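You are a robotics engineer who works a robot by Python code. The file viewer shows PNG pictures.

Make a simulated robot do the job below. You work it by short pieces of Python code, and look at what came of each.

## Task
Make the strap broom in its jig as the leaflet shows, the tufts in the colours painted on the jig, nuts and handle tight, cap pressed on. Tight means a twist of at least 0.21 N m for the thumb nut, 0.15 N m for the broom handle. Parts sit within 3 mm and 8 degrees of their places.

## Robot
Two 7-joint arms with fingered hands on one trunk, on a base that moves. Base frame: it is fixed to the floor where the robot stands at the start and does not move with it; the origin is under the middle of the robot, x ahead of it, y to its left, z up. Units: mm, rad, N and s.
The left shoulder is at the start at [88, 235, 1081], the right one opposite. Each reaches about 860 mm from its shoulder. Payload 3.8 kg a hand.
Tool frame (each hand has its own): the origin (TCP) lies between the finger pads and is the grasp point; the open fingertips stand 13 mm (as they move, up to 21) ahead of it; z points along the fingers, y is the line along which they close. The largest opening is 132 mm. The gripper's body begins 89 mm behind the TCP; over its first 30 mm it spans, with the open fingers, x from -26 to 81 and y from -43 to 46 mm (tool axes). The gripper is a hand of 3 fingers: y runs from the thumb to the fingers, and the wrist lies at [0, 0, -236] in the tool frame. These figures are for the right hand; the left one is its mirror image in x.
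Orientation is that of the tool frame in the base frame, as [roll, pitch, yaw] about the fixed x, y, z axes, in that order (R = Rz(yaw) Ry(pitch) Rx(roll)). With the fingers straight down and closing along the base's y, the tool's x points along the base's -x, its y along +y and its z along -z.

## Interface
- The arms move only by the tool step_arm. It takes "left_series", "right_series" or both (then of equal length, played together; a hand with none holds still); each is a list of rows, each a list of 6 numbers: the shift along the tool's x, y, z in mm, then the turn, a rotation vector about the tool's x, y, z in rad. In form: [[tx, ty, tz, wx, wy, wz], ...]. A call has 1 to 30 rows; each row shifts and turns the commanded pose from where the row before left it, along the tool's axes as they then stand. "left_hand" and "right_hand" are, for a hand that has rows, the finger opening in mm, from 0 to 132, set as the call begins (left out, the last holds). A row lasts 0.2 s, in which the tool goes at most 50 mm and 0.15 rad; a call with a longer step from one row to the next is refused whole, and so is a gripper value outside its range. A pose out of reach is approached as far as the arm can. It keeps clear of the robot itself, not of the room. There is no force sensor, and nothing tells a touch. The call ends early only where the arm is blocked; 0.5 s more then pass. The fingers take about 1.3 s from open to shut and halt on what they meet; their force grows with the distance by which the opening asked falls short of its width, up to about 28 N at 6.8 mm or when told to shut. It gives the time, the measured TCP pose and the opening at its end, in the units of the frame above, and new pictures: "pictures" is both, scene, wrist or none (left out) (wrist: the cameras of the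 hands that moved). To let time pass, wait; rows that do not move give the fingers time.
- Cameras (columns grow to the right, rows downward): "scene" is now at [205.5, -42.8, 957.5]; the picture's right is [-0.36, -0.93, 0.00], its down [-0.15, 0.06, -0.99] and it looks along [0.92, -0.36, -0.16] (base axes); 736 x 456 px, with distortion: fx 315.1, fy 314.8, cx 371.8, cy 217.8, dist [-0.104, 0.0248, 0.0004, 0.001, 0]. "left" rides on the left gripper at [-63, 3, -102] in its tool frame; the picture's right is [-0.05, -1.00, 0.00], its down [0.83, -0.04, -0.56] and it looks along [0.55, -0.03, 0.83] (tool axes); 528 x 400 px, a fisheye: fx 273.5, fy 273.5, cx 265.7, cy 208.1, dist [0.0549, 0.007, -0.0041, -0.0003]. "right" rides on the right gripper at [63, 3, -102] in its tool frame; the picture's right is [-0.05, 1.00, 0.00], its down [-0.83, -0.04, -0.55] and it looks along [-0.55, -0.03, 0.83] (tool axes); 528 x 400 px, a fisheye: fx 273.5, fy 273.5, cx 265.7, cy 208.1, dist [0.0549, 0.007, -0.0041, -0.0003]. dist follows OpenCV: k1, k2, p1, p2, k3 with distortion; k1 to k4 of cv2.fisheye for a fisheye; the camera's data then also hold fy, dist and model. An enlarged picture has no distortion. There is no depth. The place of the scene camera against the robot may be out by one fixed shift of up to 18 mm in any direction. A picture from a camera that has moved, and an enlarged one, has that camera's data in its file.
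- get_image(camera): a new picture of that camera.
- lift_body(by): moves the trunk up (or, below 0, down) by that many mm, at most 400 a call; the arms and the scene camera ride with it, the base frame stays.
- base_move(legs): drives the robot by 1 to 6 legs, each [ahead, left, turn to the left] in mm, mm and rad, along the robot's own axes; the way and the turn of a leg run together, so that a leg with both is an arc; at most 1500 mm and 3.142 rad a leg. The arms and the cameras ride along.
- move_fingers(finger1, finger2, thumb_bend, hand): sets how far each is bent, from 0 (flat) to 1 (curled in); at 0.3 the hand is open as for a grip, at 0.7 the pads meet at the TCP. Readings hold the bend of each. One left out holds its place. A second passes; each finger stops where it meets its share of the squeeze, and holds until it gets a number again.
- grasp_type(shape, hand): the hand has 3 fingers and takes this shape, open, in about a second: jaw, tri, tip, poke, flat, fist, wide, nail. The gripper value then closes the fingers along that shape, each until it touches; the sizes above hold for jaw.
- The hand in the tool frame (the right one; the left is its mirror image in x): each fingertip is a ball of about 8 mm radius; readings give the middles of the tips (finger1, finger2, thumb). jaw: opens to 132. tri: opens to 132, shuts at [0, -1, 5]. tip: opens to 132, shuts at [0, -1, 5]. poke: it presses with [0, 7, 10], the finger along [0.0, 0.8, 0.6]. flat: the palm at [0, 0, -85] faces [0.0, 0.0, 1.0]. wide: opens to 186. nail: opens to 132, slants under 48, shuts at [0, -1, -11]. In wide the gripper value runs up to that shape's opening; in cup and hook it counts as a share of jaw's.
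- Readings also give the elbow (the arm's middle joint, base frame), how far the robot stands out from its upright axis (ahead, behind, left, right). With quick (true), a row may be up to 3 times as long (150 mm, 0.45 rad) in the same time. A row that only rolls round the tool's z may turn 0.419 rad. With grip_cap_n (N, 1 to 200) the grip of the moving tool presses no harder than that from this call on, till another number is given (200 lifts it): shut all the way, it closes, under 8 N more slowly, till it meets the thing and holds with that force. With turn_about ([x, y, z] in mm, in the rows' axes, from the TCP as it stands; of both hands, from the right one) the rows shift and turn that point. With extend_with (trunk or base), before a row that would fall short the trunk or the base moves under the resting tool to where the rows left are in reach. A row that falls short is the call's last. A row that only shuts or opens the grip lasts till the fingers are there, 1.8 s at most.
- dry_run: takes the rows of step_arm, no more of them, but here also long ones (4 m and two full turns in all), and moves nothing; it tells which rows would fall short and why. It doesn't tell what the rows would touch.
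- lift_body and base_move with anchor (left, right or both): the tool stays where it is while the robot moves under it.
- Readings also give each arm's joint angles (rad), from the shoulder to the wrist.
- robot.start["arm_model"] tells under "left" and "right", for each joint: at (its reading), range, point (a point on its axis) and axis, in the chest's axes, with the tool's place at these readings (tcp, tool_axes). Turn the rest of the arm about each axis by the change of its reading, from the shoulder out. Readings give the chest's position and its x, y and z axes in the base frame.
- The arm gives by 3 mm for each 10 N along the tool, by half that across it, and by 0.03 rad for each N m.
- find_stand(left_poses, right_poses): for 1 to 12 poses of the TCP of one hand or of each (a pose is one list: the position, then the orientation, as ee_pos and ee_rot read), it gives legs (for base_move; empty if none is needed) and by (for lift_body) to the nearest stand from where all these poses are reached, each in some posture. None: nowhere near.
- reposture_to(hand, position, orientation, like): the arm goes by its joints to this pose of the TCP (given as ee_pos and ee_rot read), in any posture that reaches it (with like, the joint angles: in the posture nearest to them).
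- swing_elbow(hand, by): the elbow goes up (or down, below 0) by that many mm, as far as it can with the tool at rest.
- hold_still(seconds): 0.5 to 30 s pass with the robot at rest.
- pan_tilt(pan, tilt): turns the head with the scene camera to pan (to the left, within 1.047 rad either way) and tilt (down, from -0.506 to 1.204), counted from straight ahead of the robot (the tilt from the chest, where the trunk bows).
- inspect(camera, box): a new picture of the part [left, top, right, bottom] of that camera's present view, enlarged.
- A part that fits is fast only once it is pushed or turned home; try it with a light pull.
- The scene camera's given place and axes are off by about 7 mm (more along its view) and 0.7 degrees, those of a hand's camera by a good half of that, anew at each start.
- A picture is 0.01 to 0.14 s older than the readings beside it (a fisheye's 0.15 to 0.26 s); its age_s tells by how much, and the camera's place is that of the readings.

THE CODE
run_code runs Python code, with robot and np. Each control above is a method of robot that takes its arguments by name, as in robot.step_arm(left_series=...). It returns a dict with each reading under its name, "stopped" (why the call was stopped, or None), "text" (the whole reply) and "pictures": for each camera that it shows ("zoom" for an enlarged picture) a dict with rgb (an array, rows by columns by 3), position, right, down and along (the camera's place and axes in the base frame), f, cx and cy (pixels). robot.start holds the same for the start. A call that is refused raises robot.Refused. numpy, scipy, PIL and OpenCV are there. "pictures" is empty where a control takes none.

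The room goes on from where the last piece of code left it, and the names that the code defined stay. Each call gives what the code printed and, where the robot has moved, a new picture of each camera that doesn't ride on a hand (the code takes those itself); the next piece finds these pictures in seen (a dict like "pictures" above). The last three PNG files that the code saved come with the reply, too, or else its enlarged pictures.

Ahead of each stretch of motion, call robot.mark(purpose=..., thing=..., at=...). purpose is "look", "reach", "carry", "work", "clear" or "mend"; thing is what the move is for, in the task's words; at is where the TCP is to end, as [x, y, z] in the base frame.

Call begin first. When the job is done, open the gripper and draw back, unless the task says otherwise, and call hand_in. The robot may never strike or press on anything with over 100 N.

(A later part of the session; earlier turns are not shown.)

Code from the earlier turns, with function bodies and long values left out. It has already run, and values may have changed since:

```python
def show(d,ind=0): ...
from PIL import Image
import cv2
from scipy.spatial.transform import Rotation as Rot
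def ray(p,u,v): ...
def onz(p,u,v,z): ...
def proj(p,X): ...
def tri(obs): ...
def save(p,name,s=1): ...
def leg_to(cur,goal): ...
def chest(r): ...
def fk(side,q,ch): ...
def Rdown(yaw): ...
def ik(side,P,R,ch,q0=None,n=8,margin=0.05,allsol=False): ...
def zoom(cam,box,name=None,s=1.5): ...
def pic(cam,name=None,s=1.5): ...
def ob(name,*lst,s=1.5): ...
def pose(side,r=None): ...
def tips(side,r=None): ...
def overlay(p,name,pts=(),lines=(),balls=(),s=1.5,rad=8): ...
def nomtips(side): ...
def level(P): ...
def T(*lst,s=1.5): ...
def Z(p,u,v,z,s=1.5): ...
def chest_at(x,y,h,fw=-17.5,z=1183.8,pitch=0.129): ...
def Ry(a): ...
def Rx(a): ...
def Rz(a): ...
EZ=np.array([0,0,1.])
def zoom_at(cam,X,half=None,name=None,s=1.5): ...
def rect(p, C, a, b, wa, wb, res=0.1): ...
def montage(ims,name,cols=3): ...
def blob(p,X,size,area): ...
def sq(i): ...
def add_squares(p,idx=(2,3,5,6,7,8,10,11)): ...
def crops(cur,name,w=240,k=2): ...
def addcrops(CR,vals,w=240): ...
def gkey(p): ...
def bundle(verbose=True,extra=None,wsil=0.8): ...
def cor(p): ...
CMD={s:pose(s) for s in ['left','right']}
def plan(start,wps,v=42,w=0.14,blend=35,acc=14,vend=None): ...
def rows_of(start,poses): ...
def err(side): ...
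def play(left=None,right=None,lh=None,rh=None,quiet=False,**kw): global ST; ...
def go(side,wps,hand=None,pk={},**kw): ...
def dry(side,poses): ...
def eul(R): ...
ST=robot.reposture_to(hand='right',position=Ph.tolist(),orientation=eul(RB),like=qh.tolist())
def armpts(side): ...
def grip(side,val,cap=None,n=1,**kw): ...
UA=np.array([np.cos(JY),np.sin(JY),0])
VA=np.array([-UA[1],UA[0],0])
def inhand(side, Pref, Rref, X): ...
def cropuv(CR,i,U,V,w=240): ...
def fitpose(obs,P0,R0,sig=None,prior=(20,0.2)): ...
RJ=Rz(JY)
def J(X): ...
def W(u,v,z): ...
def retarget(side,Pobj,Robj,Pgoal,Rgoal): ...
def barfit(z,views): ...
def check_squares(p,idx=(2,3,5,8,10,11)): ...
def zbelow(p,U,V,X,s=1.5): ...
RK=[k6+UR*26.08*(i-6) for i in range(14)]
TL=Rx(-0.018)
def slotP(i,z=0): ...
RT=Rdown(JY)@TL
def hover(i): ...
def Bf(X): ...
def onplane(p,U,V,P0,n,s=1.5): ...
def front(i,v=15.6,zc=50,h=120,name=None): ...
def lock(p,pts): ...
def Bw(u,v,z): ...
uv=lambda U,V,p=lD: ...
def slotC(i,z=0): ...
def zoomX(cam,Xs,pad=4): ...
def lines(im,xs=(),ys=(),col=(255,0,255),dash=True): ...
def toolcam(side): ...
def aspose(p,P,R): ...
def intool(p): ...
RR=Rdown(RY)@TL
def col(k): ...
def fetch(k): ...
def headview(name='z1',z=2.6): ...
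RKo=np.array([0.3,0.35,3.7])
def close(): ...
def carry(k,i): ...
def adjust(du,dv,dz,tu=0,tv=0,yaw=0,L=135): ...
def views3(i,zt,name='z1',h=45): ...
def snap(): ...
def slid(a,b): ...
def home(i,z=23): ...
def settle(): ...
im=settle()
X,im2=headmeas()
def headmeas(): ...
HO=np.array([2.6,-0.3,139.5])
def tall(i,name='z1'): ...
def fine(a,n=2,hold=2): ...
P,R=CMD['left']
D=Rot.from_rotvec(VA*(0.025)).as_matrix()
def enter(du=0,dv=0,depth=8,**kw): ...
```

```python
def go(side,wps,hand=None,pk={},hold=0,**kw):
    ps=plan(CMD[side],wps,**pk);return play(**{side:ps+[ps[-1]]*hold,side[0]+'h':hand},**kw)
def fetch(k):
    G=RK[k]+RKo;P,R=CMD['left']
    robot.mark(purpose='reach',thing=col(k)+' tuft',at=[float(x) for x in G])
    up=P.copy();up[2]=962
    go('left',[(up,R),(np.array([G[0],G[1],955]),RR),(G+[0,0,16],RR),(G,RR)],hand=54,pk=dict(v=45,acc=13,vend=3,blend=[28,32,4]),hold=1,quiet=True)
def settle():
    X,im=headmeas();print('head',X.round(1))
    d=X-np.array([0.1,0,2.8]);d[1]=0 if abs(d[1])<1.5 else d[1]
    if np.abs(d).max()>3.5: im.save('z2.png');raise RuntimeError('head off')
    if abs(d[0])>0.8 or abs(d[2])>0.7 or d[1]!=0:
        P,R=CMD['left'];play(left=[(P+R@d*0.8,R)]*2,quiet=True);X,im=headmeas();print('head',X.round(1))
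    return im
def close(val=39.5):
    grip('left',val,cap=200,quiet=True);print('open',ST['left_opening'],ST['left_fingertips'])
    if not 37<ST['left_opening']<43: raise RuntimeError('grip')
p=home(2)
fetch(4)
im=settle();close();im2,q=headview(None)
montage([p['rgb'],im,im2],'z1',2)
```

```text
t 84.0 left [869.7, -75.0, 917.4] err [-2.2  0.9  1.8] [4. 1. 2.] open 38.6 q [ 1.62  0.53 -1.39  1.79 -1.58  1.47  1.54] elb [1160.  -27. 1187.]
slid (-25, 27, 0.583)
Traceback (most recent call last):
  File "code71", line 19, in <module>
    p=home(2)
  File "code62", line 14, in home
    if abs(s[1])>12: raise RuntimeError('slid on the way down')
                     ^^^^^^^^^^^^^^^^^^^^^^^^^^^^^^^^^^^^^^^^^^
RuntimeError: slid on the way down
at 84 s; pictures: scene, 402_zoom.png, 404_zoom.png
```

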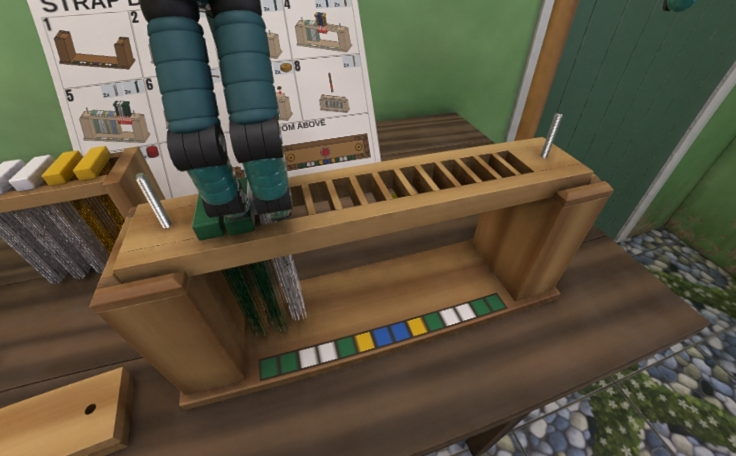

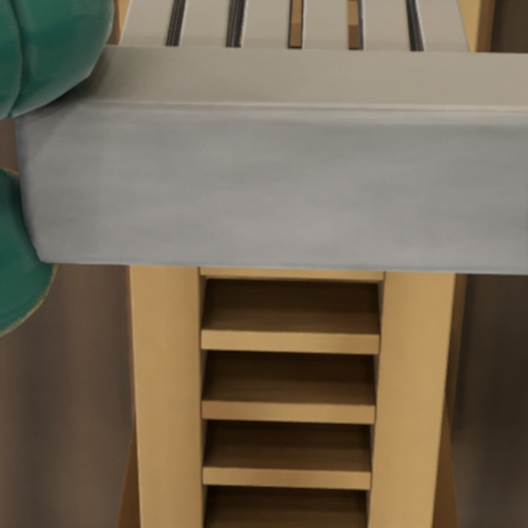

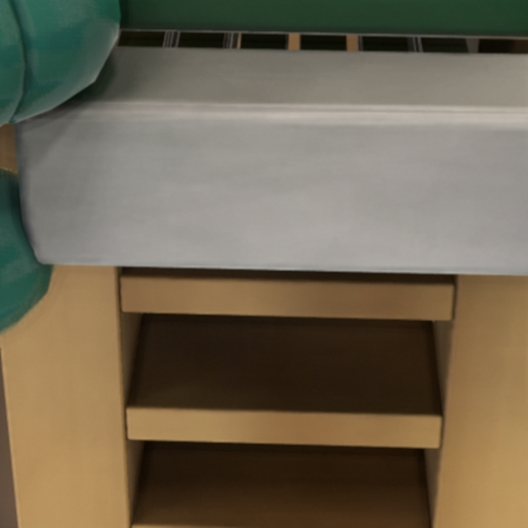

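```python
def slid(a,b):
    t=a[50:250,25:490];r=cv2.matchTemplate(b[35:262,5:520],t,cv2.TM_CCOEFF_NORMED);_,m,_,l=cv2.minMaxLoc(r);return l[0]-20,l[1]-15,round(m,3)
def home(i,z=24):
    P,R=CMD['left'];Q=P.copy();Q[2]=slotC(i)[2]+z
    go('left',[(Q,R)],pk=dict(v=24,acc=8,vend=4))
    if not 36<ST['left_opening']<43: raise RuntimeError('slid on the way down')
    grip('left',54,quiet=True)
    return zoom('left',[185,90,355,260])
P,R=CMD['left'];play(left=[(P+[0,0,2],R)]*2,lh=54,quiet=True)
p=zoom('left',[185,90,355,260])
fetch(4)
im=settle();close();im2,q=headview(None)
montage([p['rgb'],im,im2],'z1',2)
```

```text
head [-1.7 -0.6  0.6]
head [-0.5 -0.3  1.9]
open 38.9 [[-11.7, 25.9, 5.5], [12.1, 28.3, 5.4], [0.2, -27.5, 4.4]]
at 90 s; pictures: scene, z1.png
```

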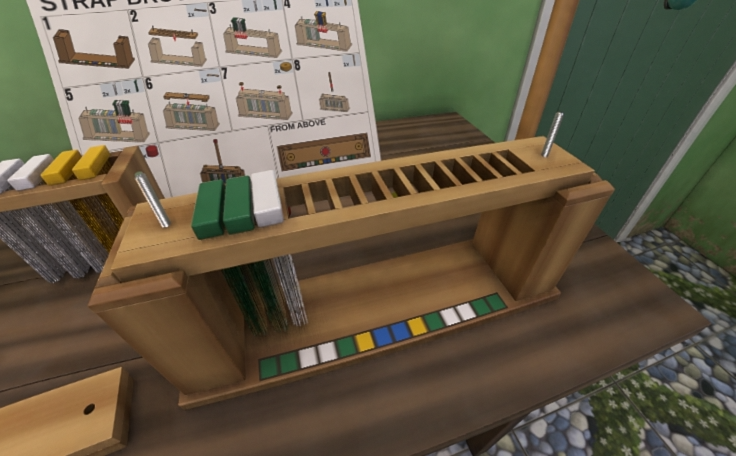

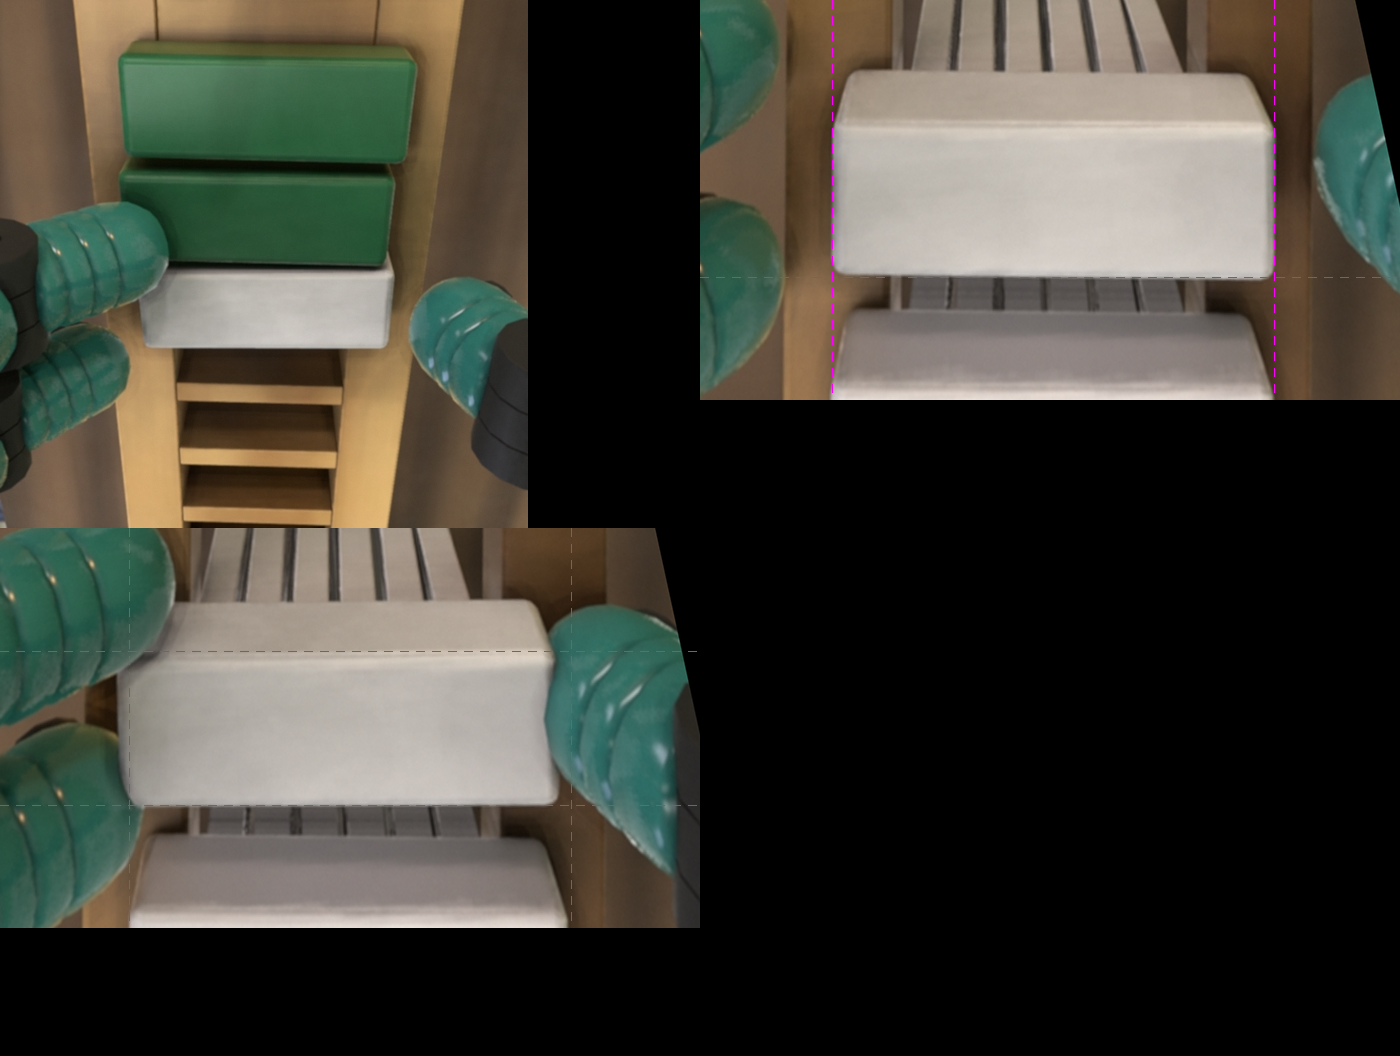

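```python
def headmeas(k=None):
    p=zoom('left',[195,130,345,280]);q=intool(p)
    im,_=rect(q,np.array([0,0,2.6]),TL.T@np.array([0,-1.,0]),np.array([1.,0,0]),70,40,0.1)
    f=cv2.GaussianBlur(im.astype(np.float32),(0,0),1.2)
    def edge(prof,a,b):
        g=np.linalg.norm(prof[2:]-prof[:-2],axis=1);return a+int(np.argmax(g[a-1:b-1]))
    pr=f[170:235].mean(0);l=edge(pr,108,150);r_=edge(pr,550,592);b=edge(f[:,220:480].mean(1),245,305)
    s=441./(r_-l);c=cor(q)['position']
    X=np.array([(b-199.5)/10,-((l+r_)/2-349.5)/10,2.6]);X=c+(X-c)*s;X[0]-=7.75
    return X,lines(im,xs=[l,r_],ys=[b])
def settle():
    X,im=headmeas();print('head',X.round(1))
    d=X-np.array([-0.7,0,2.6]);d[1]=0 if abs(d[1])<1.5 else d[1]
    if np.abs(d).max()>3.5: im.save('z2.png');raise RuntimeError('head off')
    if abs(d[0])>0.8 or abs(d[2])>0.9 or d[1]!=0:
        P,R=CMD['left'];play(left=[(P+R@d*0.8,R)]*2,quiet=True);X,im=headmeas();print('head',X.round(1))
    return im
def carry(k,i):
    P,R=CMD['left']
    H=slotC(i)+RJ@HO
    robot.mark(purpose='carry',thing=col(k)+' tuft',at=[float(x) for x in slotC(i,16)])
    top=np.array([P[0],P[1],1062.]);via=H+UA*(14 if i<3 else 25)-VA*50;via[2]=1056
    w=[(P+[0,0,12],R),(top,R),(via,RT),(H+[0,0,16],RT),(H,RT)] if i<4 else [(P+[0,0,12],R),(top,R),(H+[0,0,20]+UA*1-VA*2,RT),(H,RT)]
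    go('left',w,pk=dict(v=42,acc=10,vend=3,blend=[0,22,25,8] if i<4 else [0,22,8]),hold=1)
HO=np.array([4.0,-0.3,143.5])
carry(4,3)
vs=views3(3,7);tall(3,'z2')
```

```text
t 94.1 left [851.1, -75.3, 1035.6] err [-1.7  0.4 -0.5] [4. 2. 6.] open 39.5 q [ 1.83  0.56 -1.27  1.75 -1.35  1.58  1.59] elb [1145.  -24. 1265.]
at 94 s; pictures: scene, z1.png, z2.png
```

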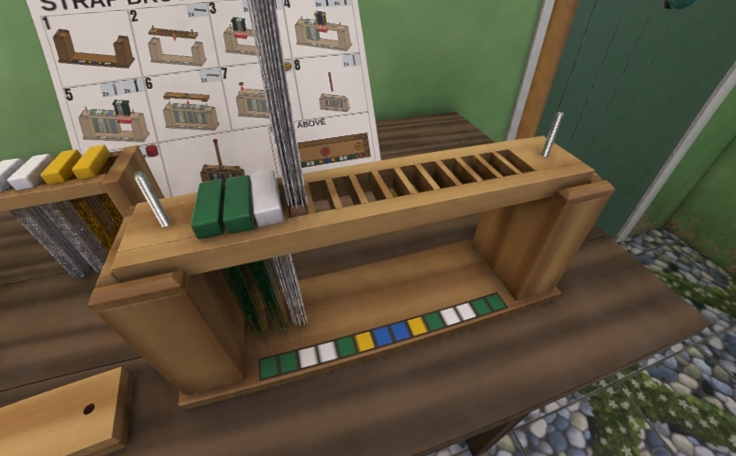

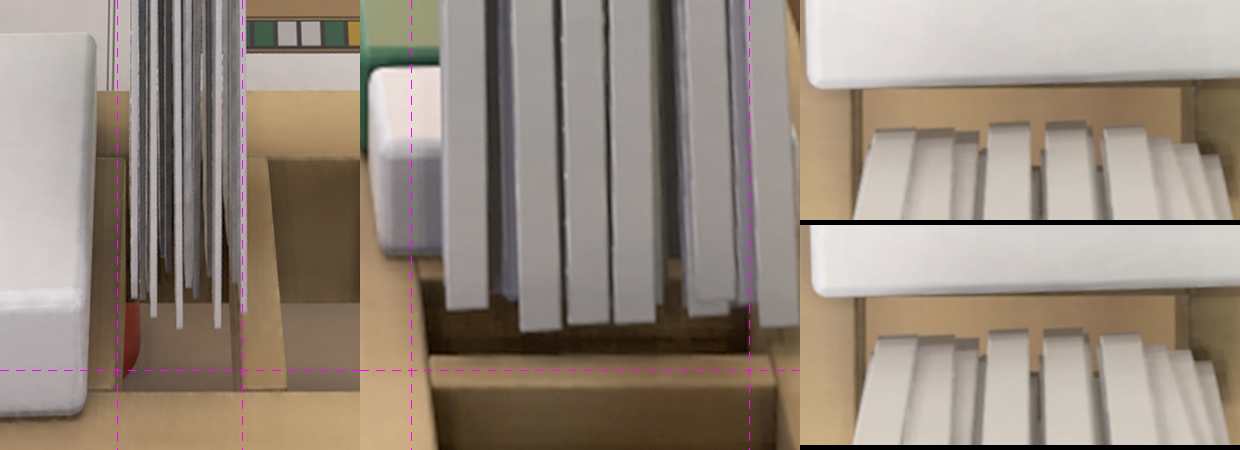

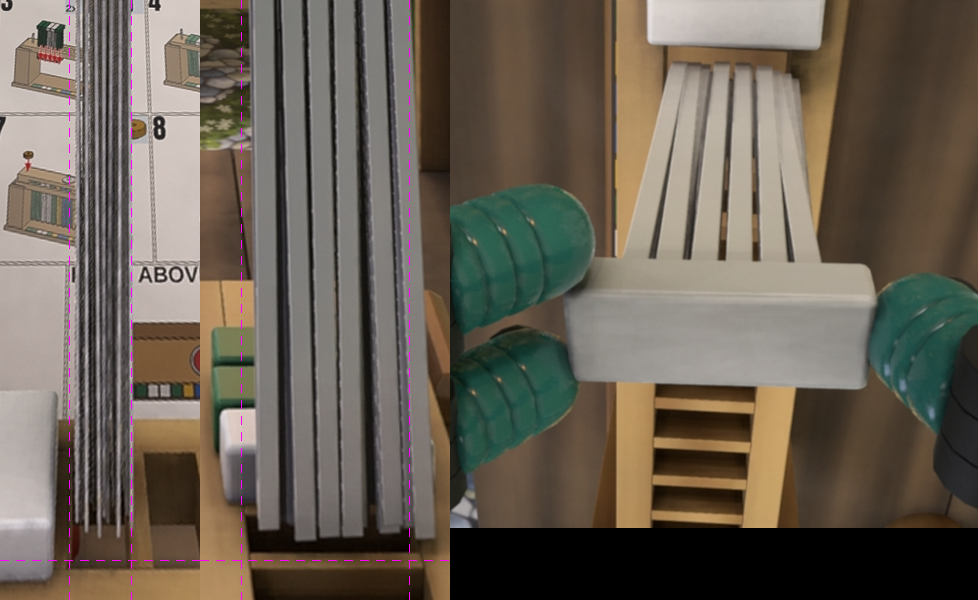

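```python
def enter(du=0,dv=0,depth=7,**kw):
    a=snap();P,R=adjust(du,dv,0,**kw)
    play(left=[(P,R),(P+[0,0,-depth*0.15],R),(P+[0,0,-depth*0.45],R),(P+[0,0,-depth*0.75],R),(P+[0,0,-depth],R),(P+[0,0,-depth],R)],quiet=True)
    b=snap();s=slid(a,b);print('slid',s,'open',ST['left_opening'])
    return abs(s[0])<=3 and abs(s[1])<=3
ok=enter(0.3,1.2,7,yaw=-0.03,tu=0.008)
vs=views3(3,0)
```

```text
slid (-8, 12, 0.911) open 38.2
at 95 s; pictures: scene, z1.png
```

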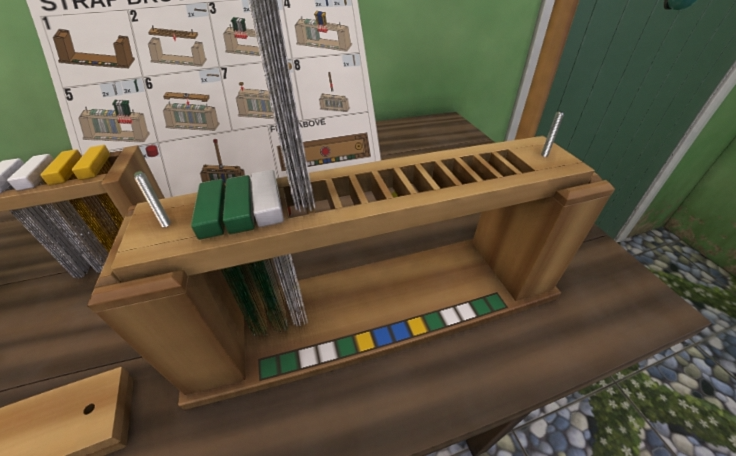

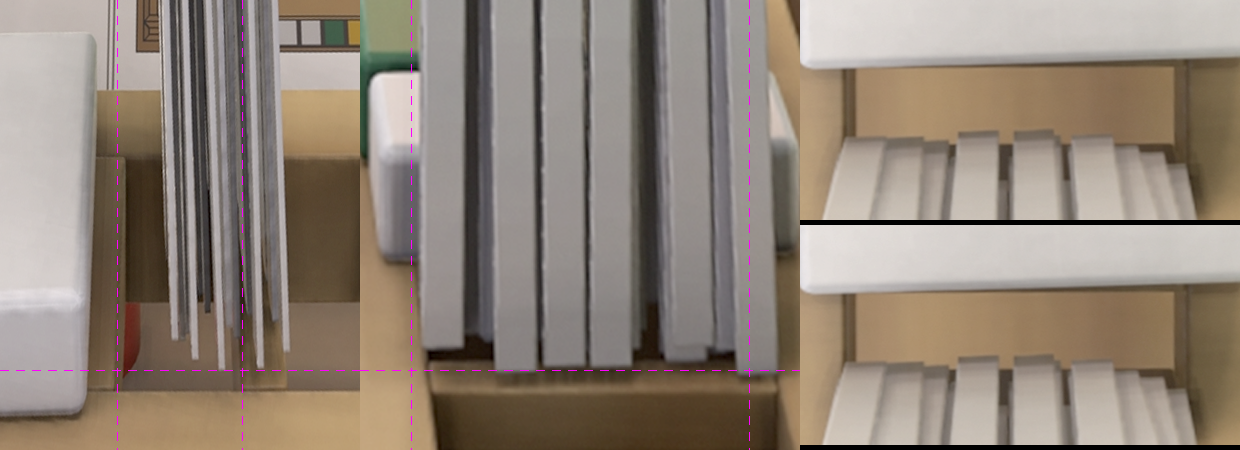

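```python
robot.mark(purpose='mend',thing='white tuft',at=[float(x) for x in slotC(3,16)])
P,R=CMD['left']
play(left=[(P+[0,0,3],R),(P+[0,0,6],R),(P+[0,0,7.5]+UA*2,R),(P+[0,0,7.5]+UA*3,R),(P+[0,0,7.5]+UA*3,R),(P+[0,0,7.5]+UA*3,R)])
print(ST['left_fingertips'],ST['left_bend'])
vs=views3(3,7);tall(3,'z2')
```

```text
t 96.7 left [856.0, -73.8, 1034.9] err [-0.   1.4 -1.7] [ 4. -2.  4.] open 39.3 q [ 1.83  0.56 -1.26  1.76 -1.35  1.58  1.55] elb [1149.  -23. 1266.]
[[-11.9, 28.2, 5.1], [11.9, 29.9, 5.4], [0.2, -27.5, 4.4]] [0.58, 0.57, 0.59]
at 97 s; pictures: scene, z1.png, z2.png
```

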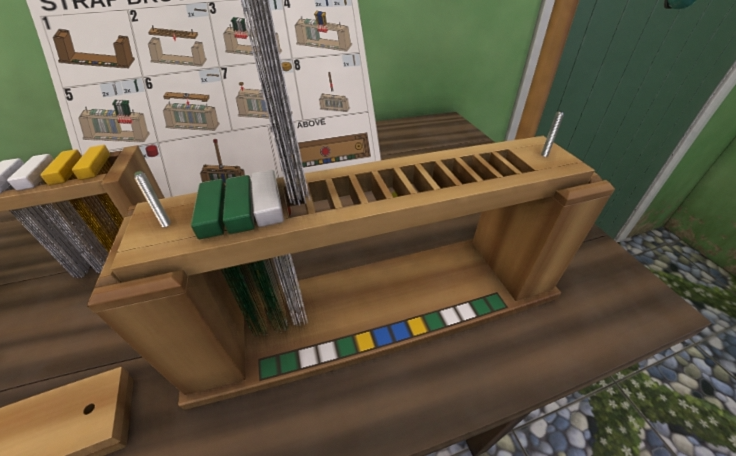

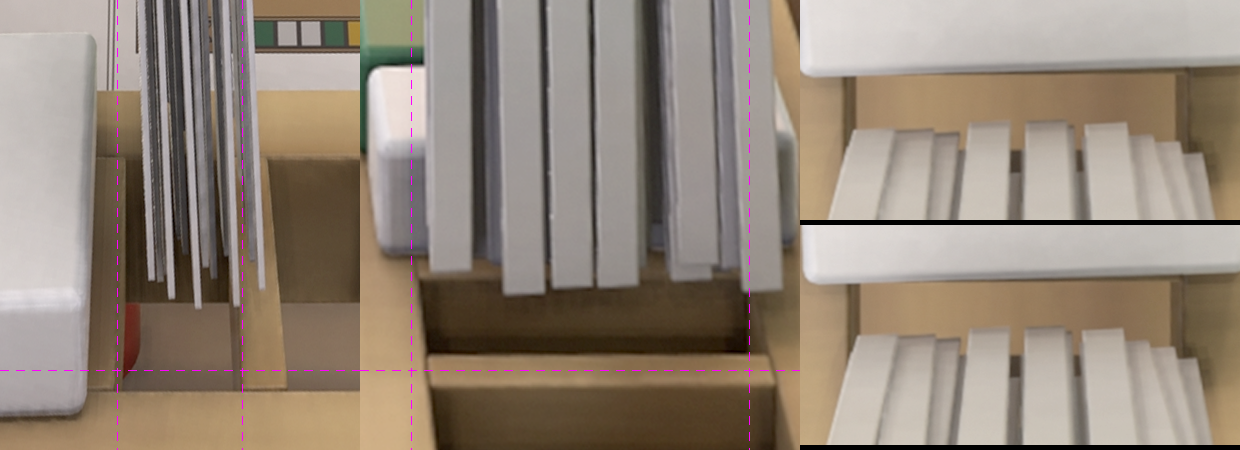

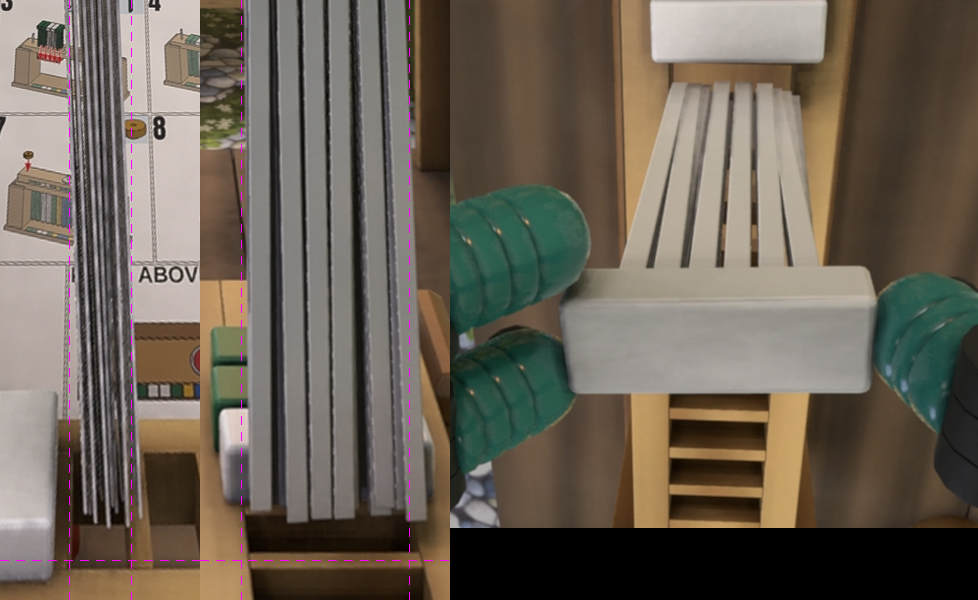

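```python
P,R=CMD['left'];D=Rot.from_rotvec(VA*(-0.018)+EZ*(-0.02)).as_matrix()
play(left=[(P,R),(P,R),(P,D@R),(P,D@R),(P,D@R),(P,D@R)],lh=0,grip_cap_n=8)
print(ST['left_fingertips'],ST['left_bend'])
vs=views3(3,8);tall(3,'z2')
```

```text
t 98.3 left [856.1, -73.8, 1034.6] err [ 0.1  1.4 -2. ] [-1. -1. -1.] open 36.1 q [ 1.83  0.56 -1.27  1.75 -1.35  1.6   1.54] elb [1145.  -23. 1265.]
[[-12.1, 20.9, 2.6], [11.9, 29.9, 5.4], [0.3, -26.2, 4.2]] [0.63, 0.57, 0.6]
at 98 s; pictures: scene, z1.png, z2.png
```

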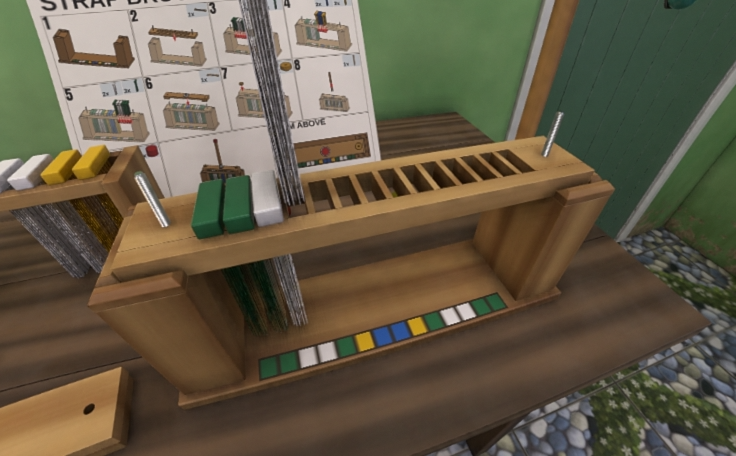

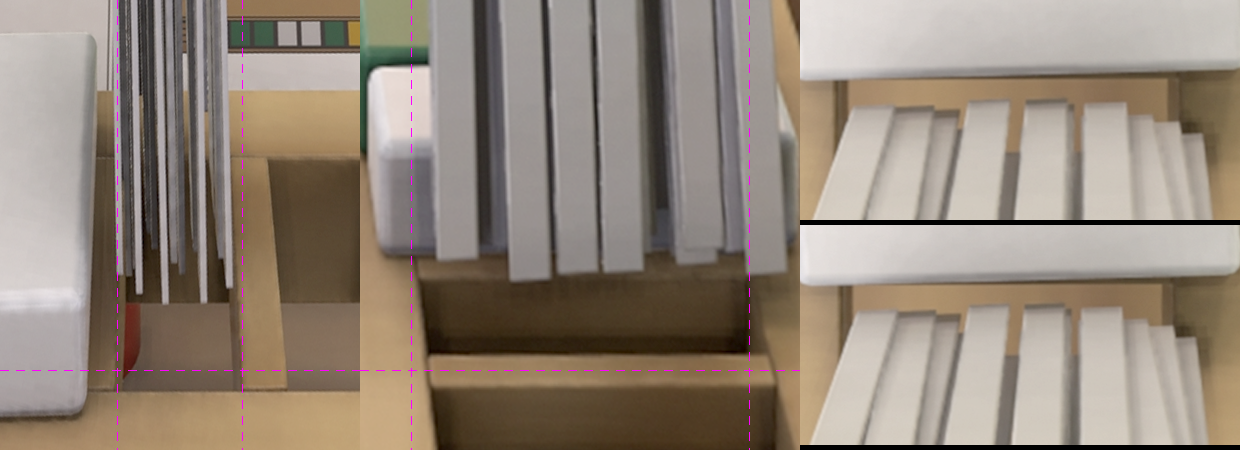

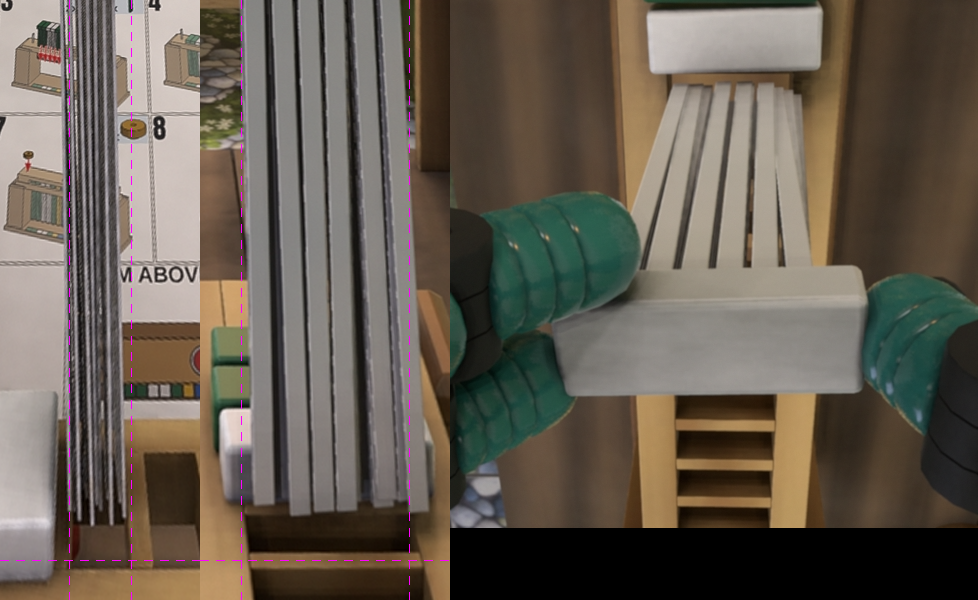

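```python
fine(adjust(-1.2,0.6,-4,tu=0.017,tv=-0.008,yaw=-0.033))
print(ST['left_fingertips'])
vs=views3(3,5)
```

```text
t 99.2 left [854.1, -77.2, 1031.4] err [ 0.2 -0.1 -1.2] [-1.  2.  4.] open 36.1 q [ 1.83  0.54 -1.27  1.72 -1.35  1.6   1.49] elb [1142.  -28. 1261.]
[[-12.1, 20.9, 2.6], [11.9, 29.9, 5.4], [0.3, -26.2, 4.2]]
at 99 s; pictures: scene, z1.png
```

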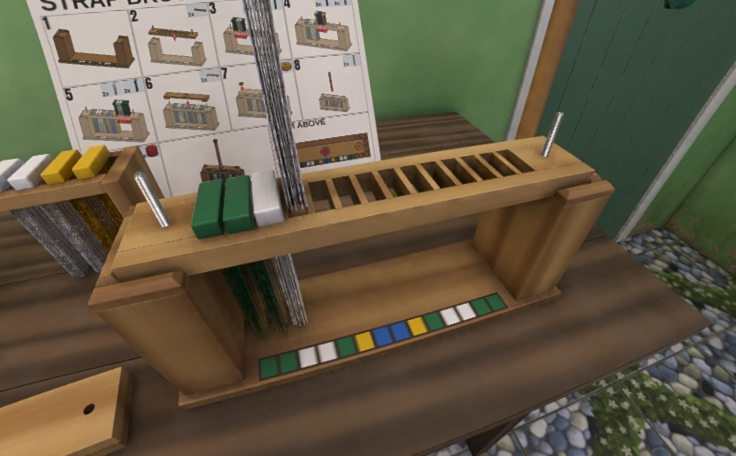

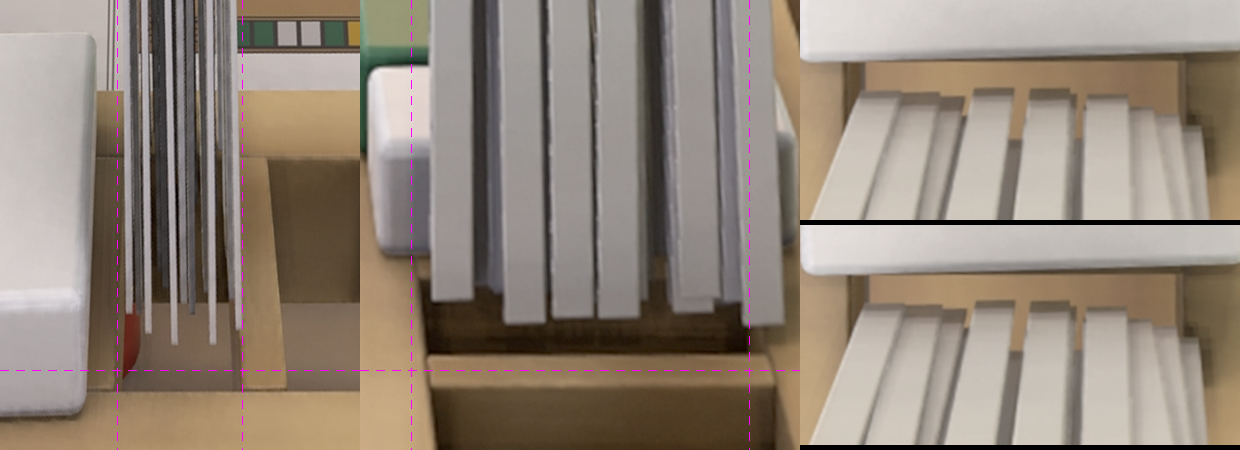

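```python
robot.mark(purpose='carry',thing='white tuft',at=[float(x) for x in slotC(3,16)])
ok=enter(0.1,0.3,7)
vs=views3(3,0)
if ok:
    P,R=CMD['left'];Q=P.copy();Q[2]=slotC(3)[2]+25
    go('left',[(Q,R)],pk=dict(v=24,acc=8,vend=4))
    grip('left',54,n=2)
    p=zoom('left',[185,90,355,260],'z2',s=1)
```

```text
slid (0, 0, 0.997) open 36.1
t 102.6 left [853.1, -76.8, 916.1] err [-0.9  0.  -1.5] [-3.  1.  1.] open 35.0 q [ 1.66  0.48 -1.42  1.73 -1.55  1.45  1.5 ] elb [1139.  -30. 1196.]
t 103.9 left [854.8, -76.5, 914.3] err [ 0.8  0.3 -3.3] [0. 1. 2.] open 54.2 q [ 1.66  0.48 -1.42  1.73 -1.55  1.45  1.5 ] elb [1140.  -30. 1194.]
at 104 s; pictures: scene, z1.png, z2.png
```

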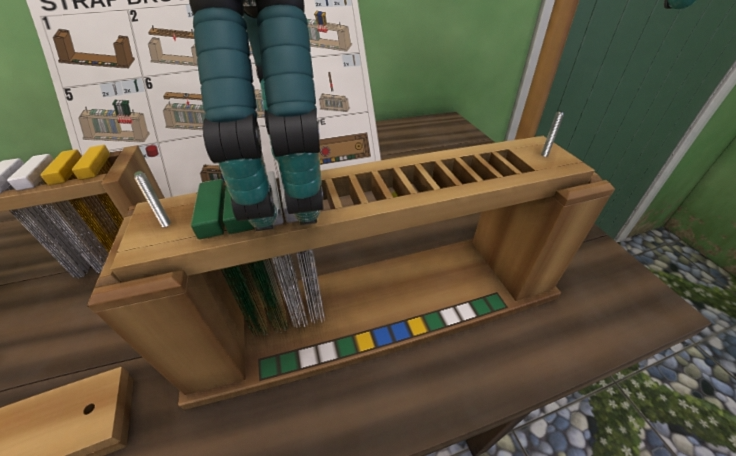

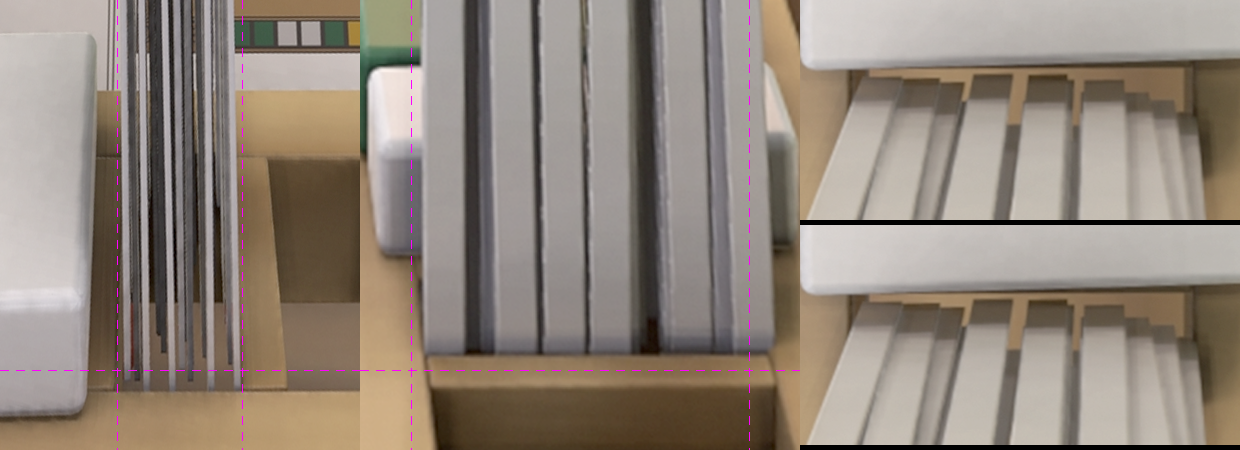

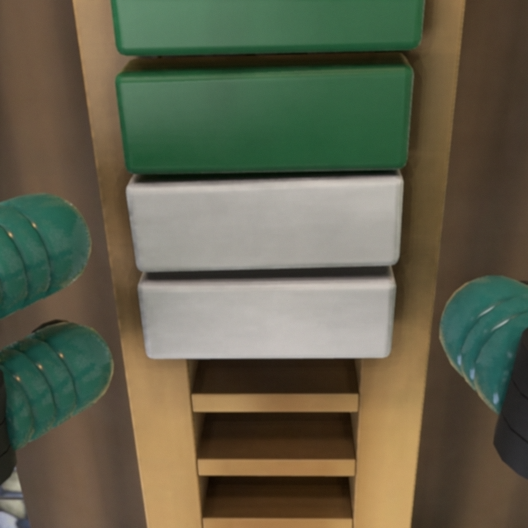

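```python
def close():
    grip('left',0,cap=8,n=2,quiet=True);print('open',ST['left_opening'],ST['left_fingertips'])
    if not 36<ST['left_opening']<43: raise RuntimeError('grip')
def views(i,zt=6,name='z1'):
    views3(i,zt,'tmp');a=Image.open('tmp.png').copy()
    C=slotC(i);h=112
    ps=zoomX('scene',[C+VA*15.6+UA*x+EZ*z for x in(-20,20) for z in(-8,h-8)])
    b,_=rect(ps,C+VA*15.6+EZ*(h/2-8),-UA,-EZ,36,h,0.1);b=cv2.resize(b,(180,450),interpolation=cv2.INTER_AREA);b=lines((255*(b/255.)**0.7).astype(np.uint8),xs=[90-31,90+31])
    Wd=Image.new('RGB',(1420,450));Wd.paste(a,(0,0));Wd.paste(b,(1240,0));Wd.save(name+'.png')
    import os;os.remove('tmp.png')
    print('fingers',ST['left_fingertips'])
HO=np.array([3.3,0.6,144.0])
fetch(8);im=settle();close();carry(8,4);views(4)
```

```text
head [1.  0.9 2.1]
head [-0.1  0.2  1.4]
open 40.7 [[-11.6, 28.9, 5.7], [12.0, 28.1, 5.4], [-0.2, -26.7, 4.0]]
t 113.4 left [835.7, -77.3, 1033.7] err [ 0.6 -0.6 -2.9] [ 1. -2.  0.] open 39.8 q [ 1.87  0.51 -1.31  1.7  -1.33  1.54  1.58] elb [1127.  -25. 1272.]
fingers [[-11.8, 28.0, 5.1], [12.7, 28.7, 5.4], [-0.3, -28.1, 4.2]]
at 113 s; pictures: scene, z1.png
```

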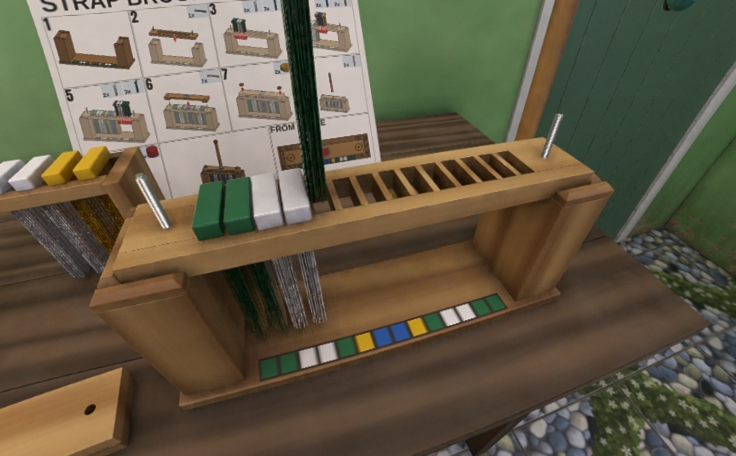

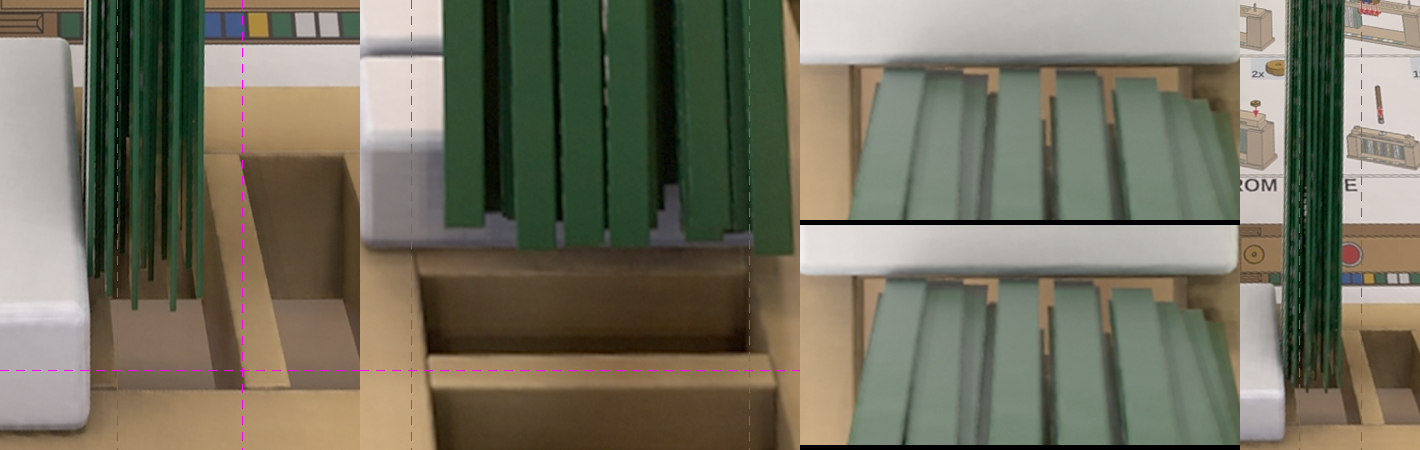

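```python
fine(adjust(-3.3,1.7,-2.3));views(4,4)
```

```text
t 114.3 left [832.7, -76.1, 1031.8] err [ 1.1 -0.7 -2.5] [ 1. -2.  0.] open 39.8 q [ 1.87  0.5  -1.32  1.7  -1.34  1.54  1.58] elb [1128.  -24. 1273.]
fingers [[-11.8, 28.0, 5.1], [12.7, 28.7, 5.4], [-0.3, -28.1, 4.2]]
at 114 s; pictures: scene, z1.png
```

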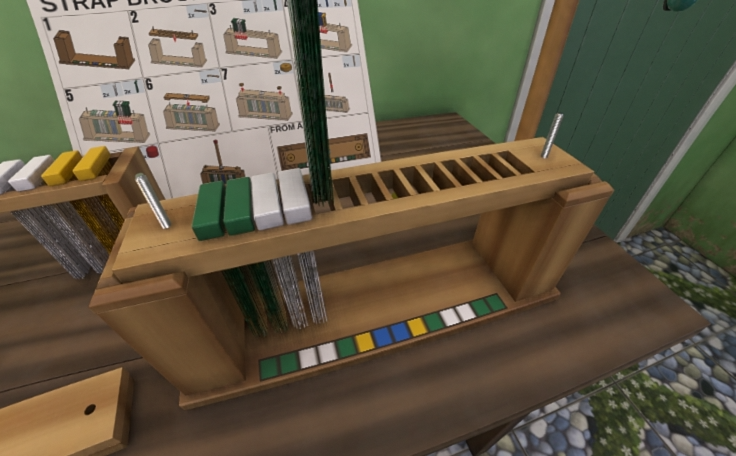

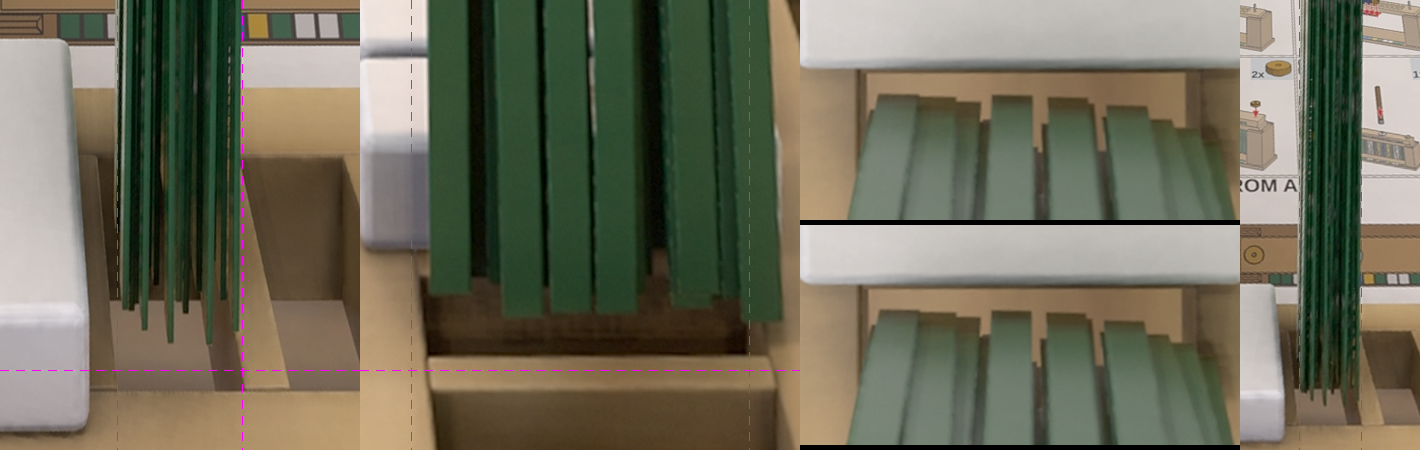

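```python
def home(i,z=24):
    P,R=CMD['left'];Q=P.copy();Q[2]=slotC(i)[2]+z
    go('left',[(Q,R)],pk=dict(v=24,acc=8,vend=4),quiet=True)
    print('home',err('left')[0].round(1),ST['left_opening'])
    if not 34<ST['left_opening']<43: raise RuntimeError('slid on the way down')
    grip('left',54,quiet=True)
def nxt(i,du,dv,k,depth=7,**kw):
    if not enter(du,dv,depth,**kw):
        views(i,0);raise RuntimeError('did not enter')
    home(i)
    if k is not None:
        fetch(k);im=settle();close();carry(k,i+1);views(i+1)
HO=np.array([2.0,1.2,143.5])
nxt(4,0.0,0.4,1)
```

```text
slid (8, 1, 0.949) open 39.8
fingers [[-11.8, 28.0, 5.1], [12.7, 28.7, 5.4], [-0.3, -28.1, 4.2]]
Traceback (most recent call last):
  File "code81", line 15, in <module>
    nxt(4,0.0,0.4,1)
    ~~~^^^^^^^^^^^^^
  File "code81", line 10, in nxt
    views(i,0);raise RuntimeError('did not enter')
               ^^^^^^^^^^^^^^^^^^^^^^^^^^^^^^^^^^^
RuntimeError: did not enter
at 116 s; pictures: scene, z1.png
```

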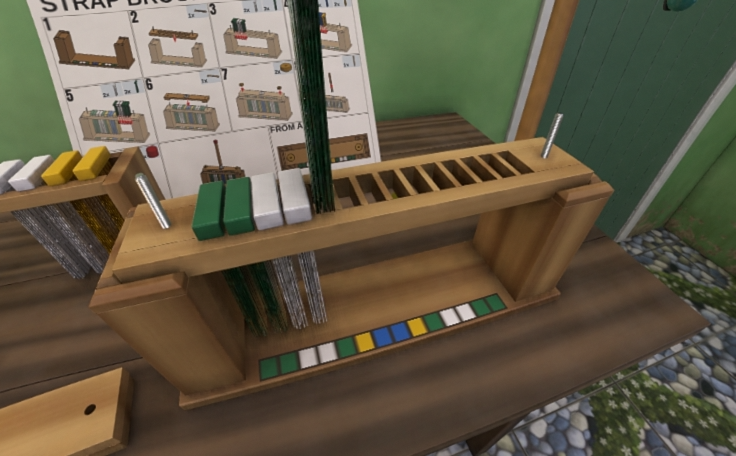

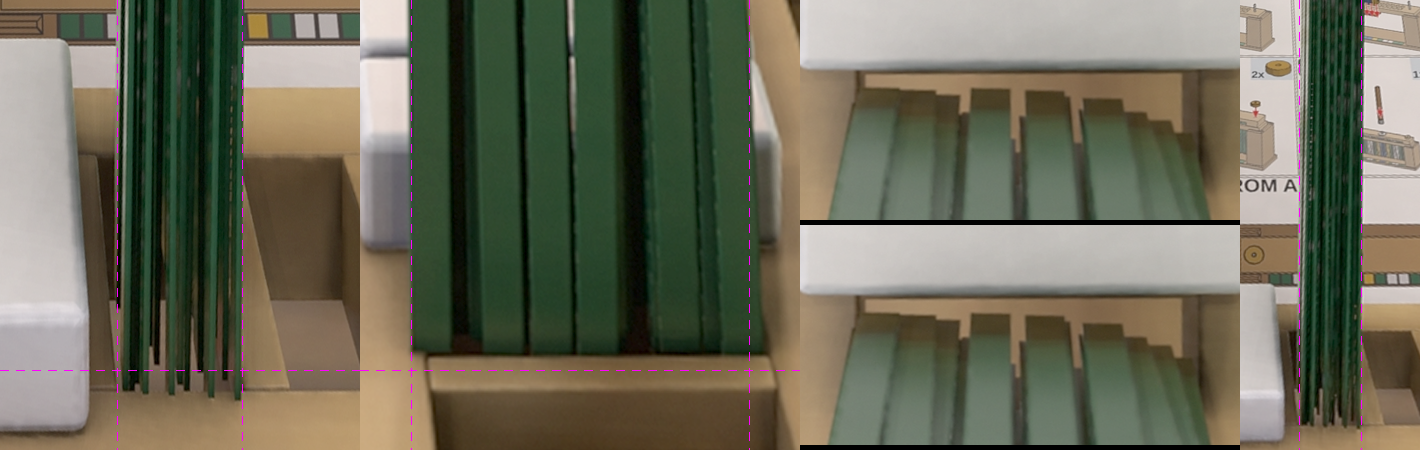

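```python
def enter(du=0,dv=0,depth=7,**kw):
    a=snap();P,R=adjust(du,dv,0,**kw)
    play(left=[(P,R),(P+[0,0,-depth*0.15],R),(P+[0,0,-depth*0.45],R),(P+[0,0,-depth*0.75],R),(P+[0,0,-depth],R),(P+[0,0,-depth],R)],quiet=True)
    b=snap();s=slid(a,b);print('slid',s,'open',ST['left_opening'],'err',err('left')[0].round(1))
    return abs(s[1])<=3
a=snap();P,R=CMD['left']
go('left',[(P-VA*0.8+[0,0,-20],R)],pk=dict(v=10,acc=4),hold=1)
s=slid(a,snap());print(s)
if abs(s[1])>4: views(4,0);raise RuntimeError
home(4);fetch(1);im=settle();close();carry(1,5);views(5)
```

```text
t 116.7 left [830.7, -75.0, 1005.0] err [-1.   0.8 -2.3] [ 1. -2. -2.] open 39.8 q [ 1.85  0.49 -1.36  1.72 -1.37  1.49  1.6 ] elb [1123.  -26. 1263.]
(-2, 0, 0.903)
home [ 1.7 -0.7 -2.4] 40.1
head [-2.   1.7  2.1]
head [-1.6  0.8  1.4]
open 41.2 [[-12.1, 30.7, 4.6], [12.3, 30.6, 4.4], [-0.2, -27.2, 3.8]]
t 127.7 left [819.4, -77.8, 1035.3] err [ 2.6  0.3 -0.8] [3. 4. 0.] open 39.7 q [ 1.92  0.48 -1.36  1.66 -1.29  1.49  1.57] elb [1112.  -22. 1284.]
fingers [[-12.3, 28.4, 5.0], [11.4, 28.7, 5.3], [-0.2, -27.2, 3.8]]
at 128 s; pictures: scene, z1.png
```

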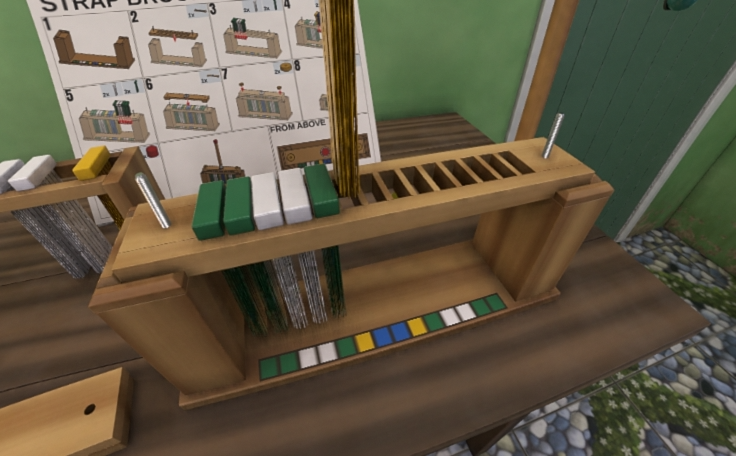

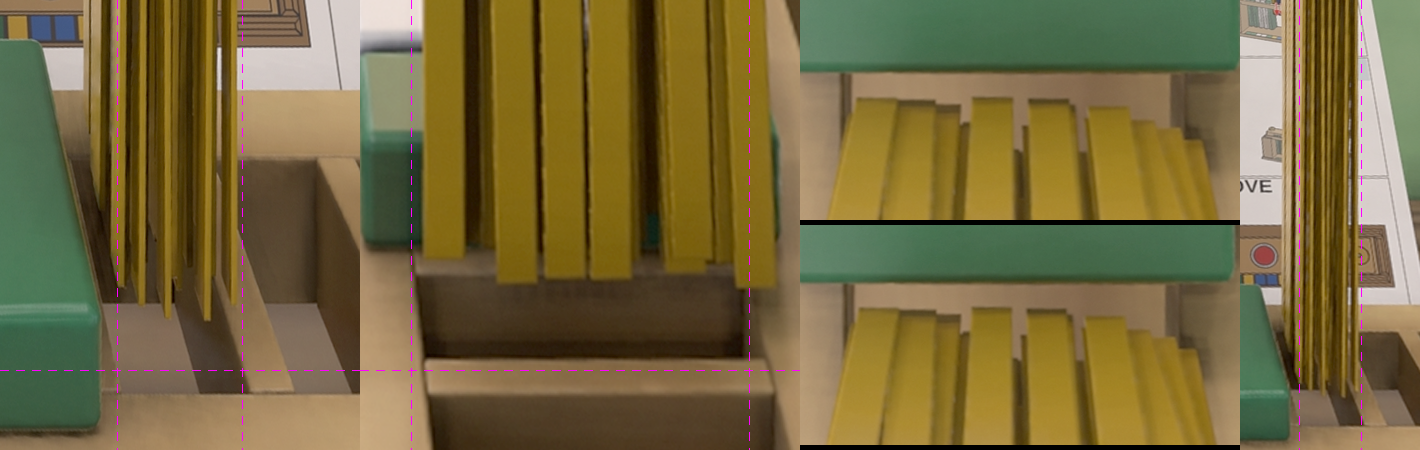

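```python
nxt(5,-0.5,0.0,12,depth=10.5)
```

```text
slid (1, -1, 0.945) open 39.8 err [-0.8 -1.1 -2.5]
home [-0.7 -0.4 -2. ] 39.7
head [ 0.5 -0.   2.4]
head [-0.2 -0.4  1.4]
open 40.5 [[-12.1, 28.6, 4.6], [12.5, 27.9, 5.5], [0.3, -27.7, 4.1]]
t 143.0 left [798.7, -79.4, 1032.2] err [-1.2  0.6 -3.9] [ 5. -1. -2.] open 39.9 q [ 1.98  0.43 -1.42  1.6  -1.25  1.45  1.56] elb [1090.  -20. 1299.]
fingers [[-12.0, 27.3, 4.9], [12.2, 27.4, 5.8], [0.3, -27.7, 4.1]]
at 143 s; pictures: scene, z1.png
```

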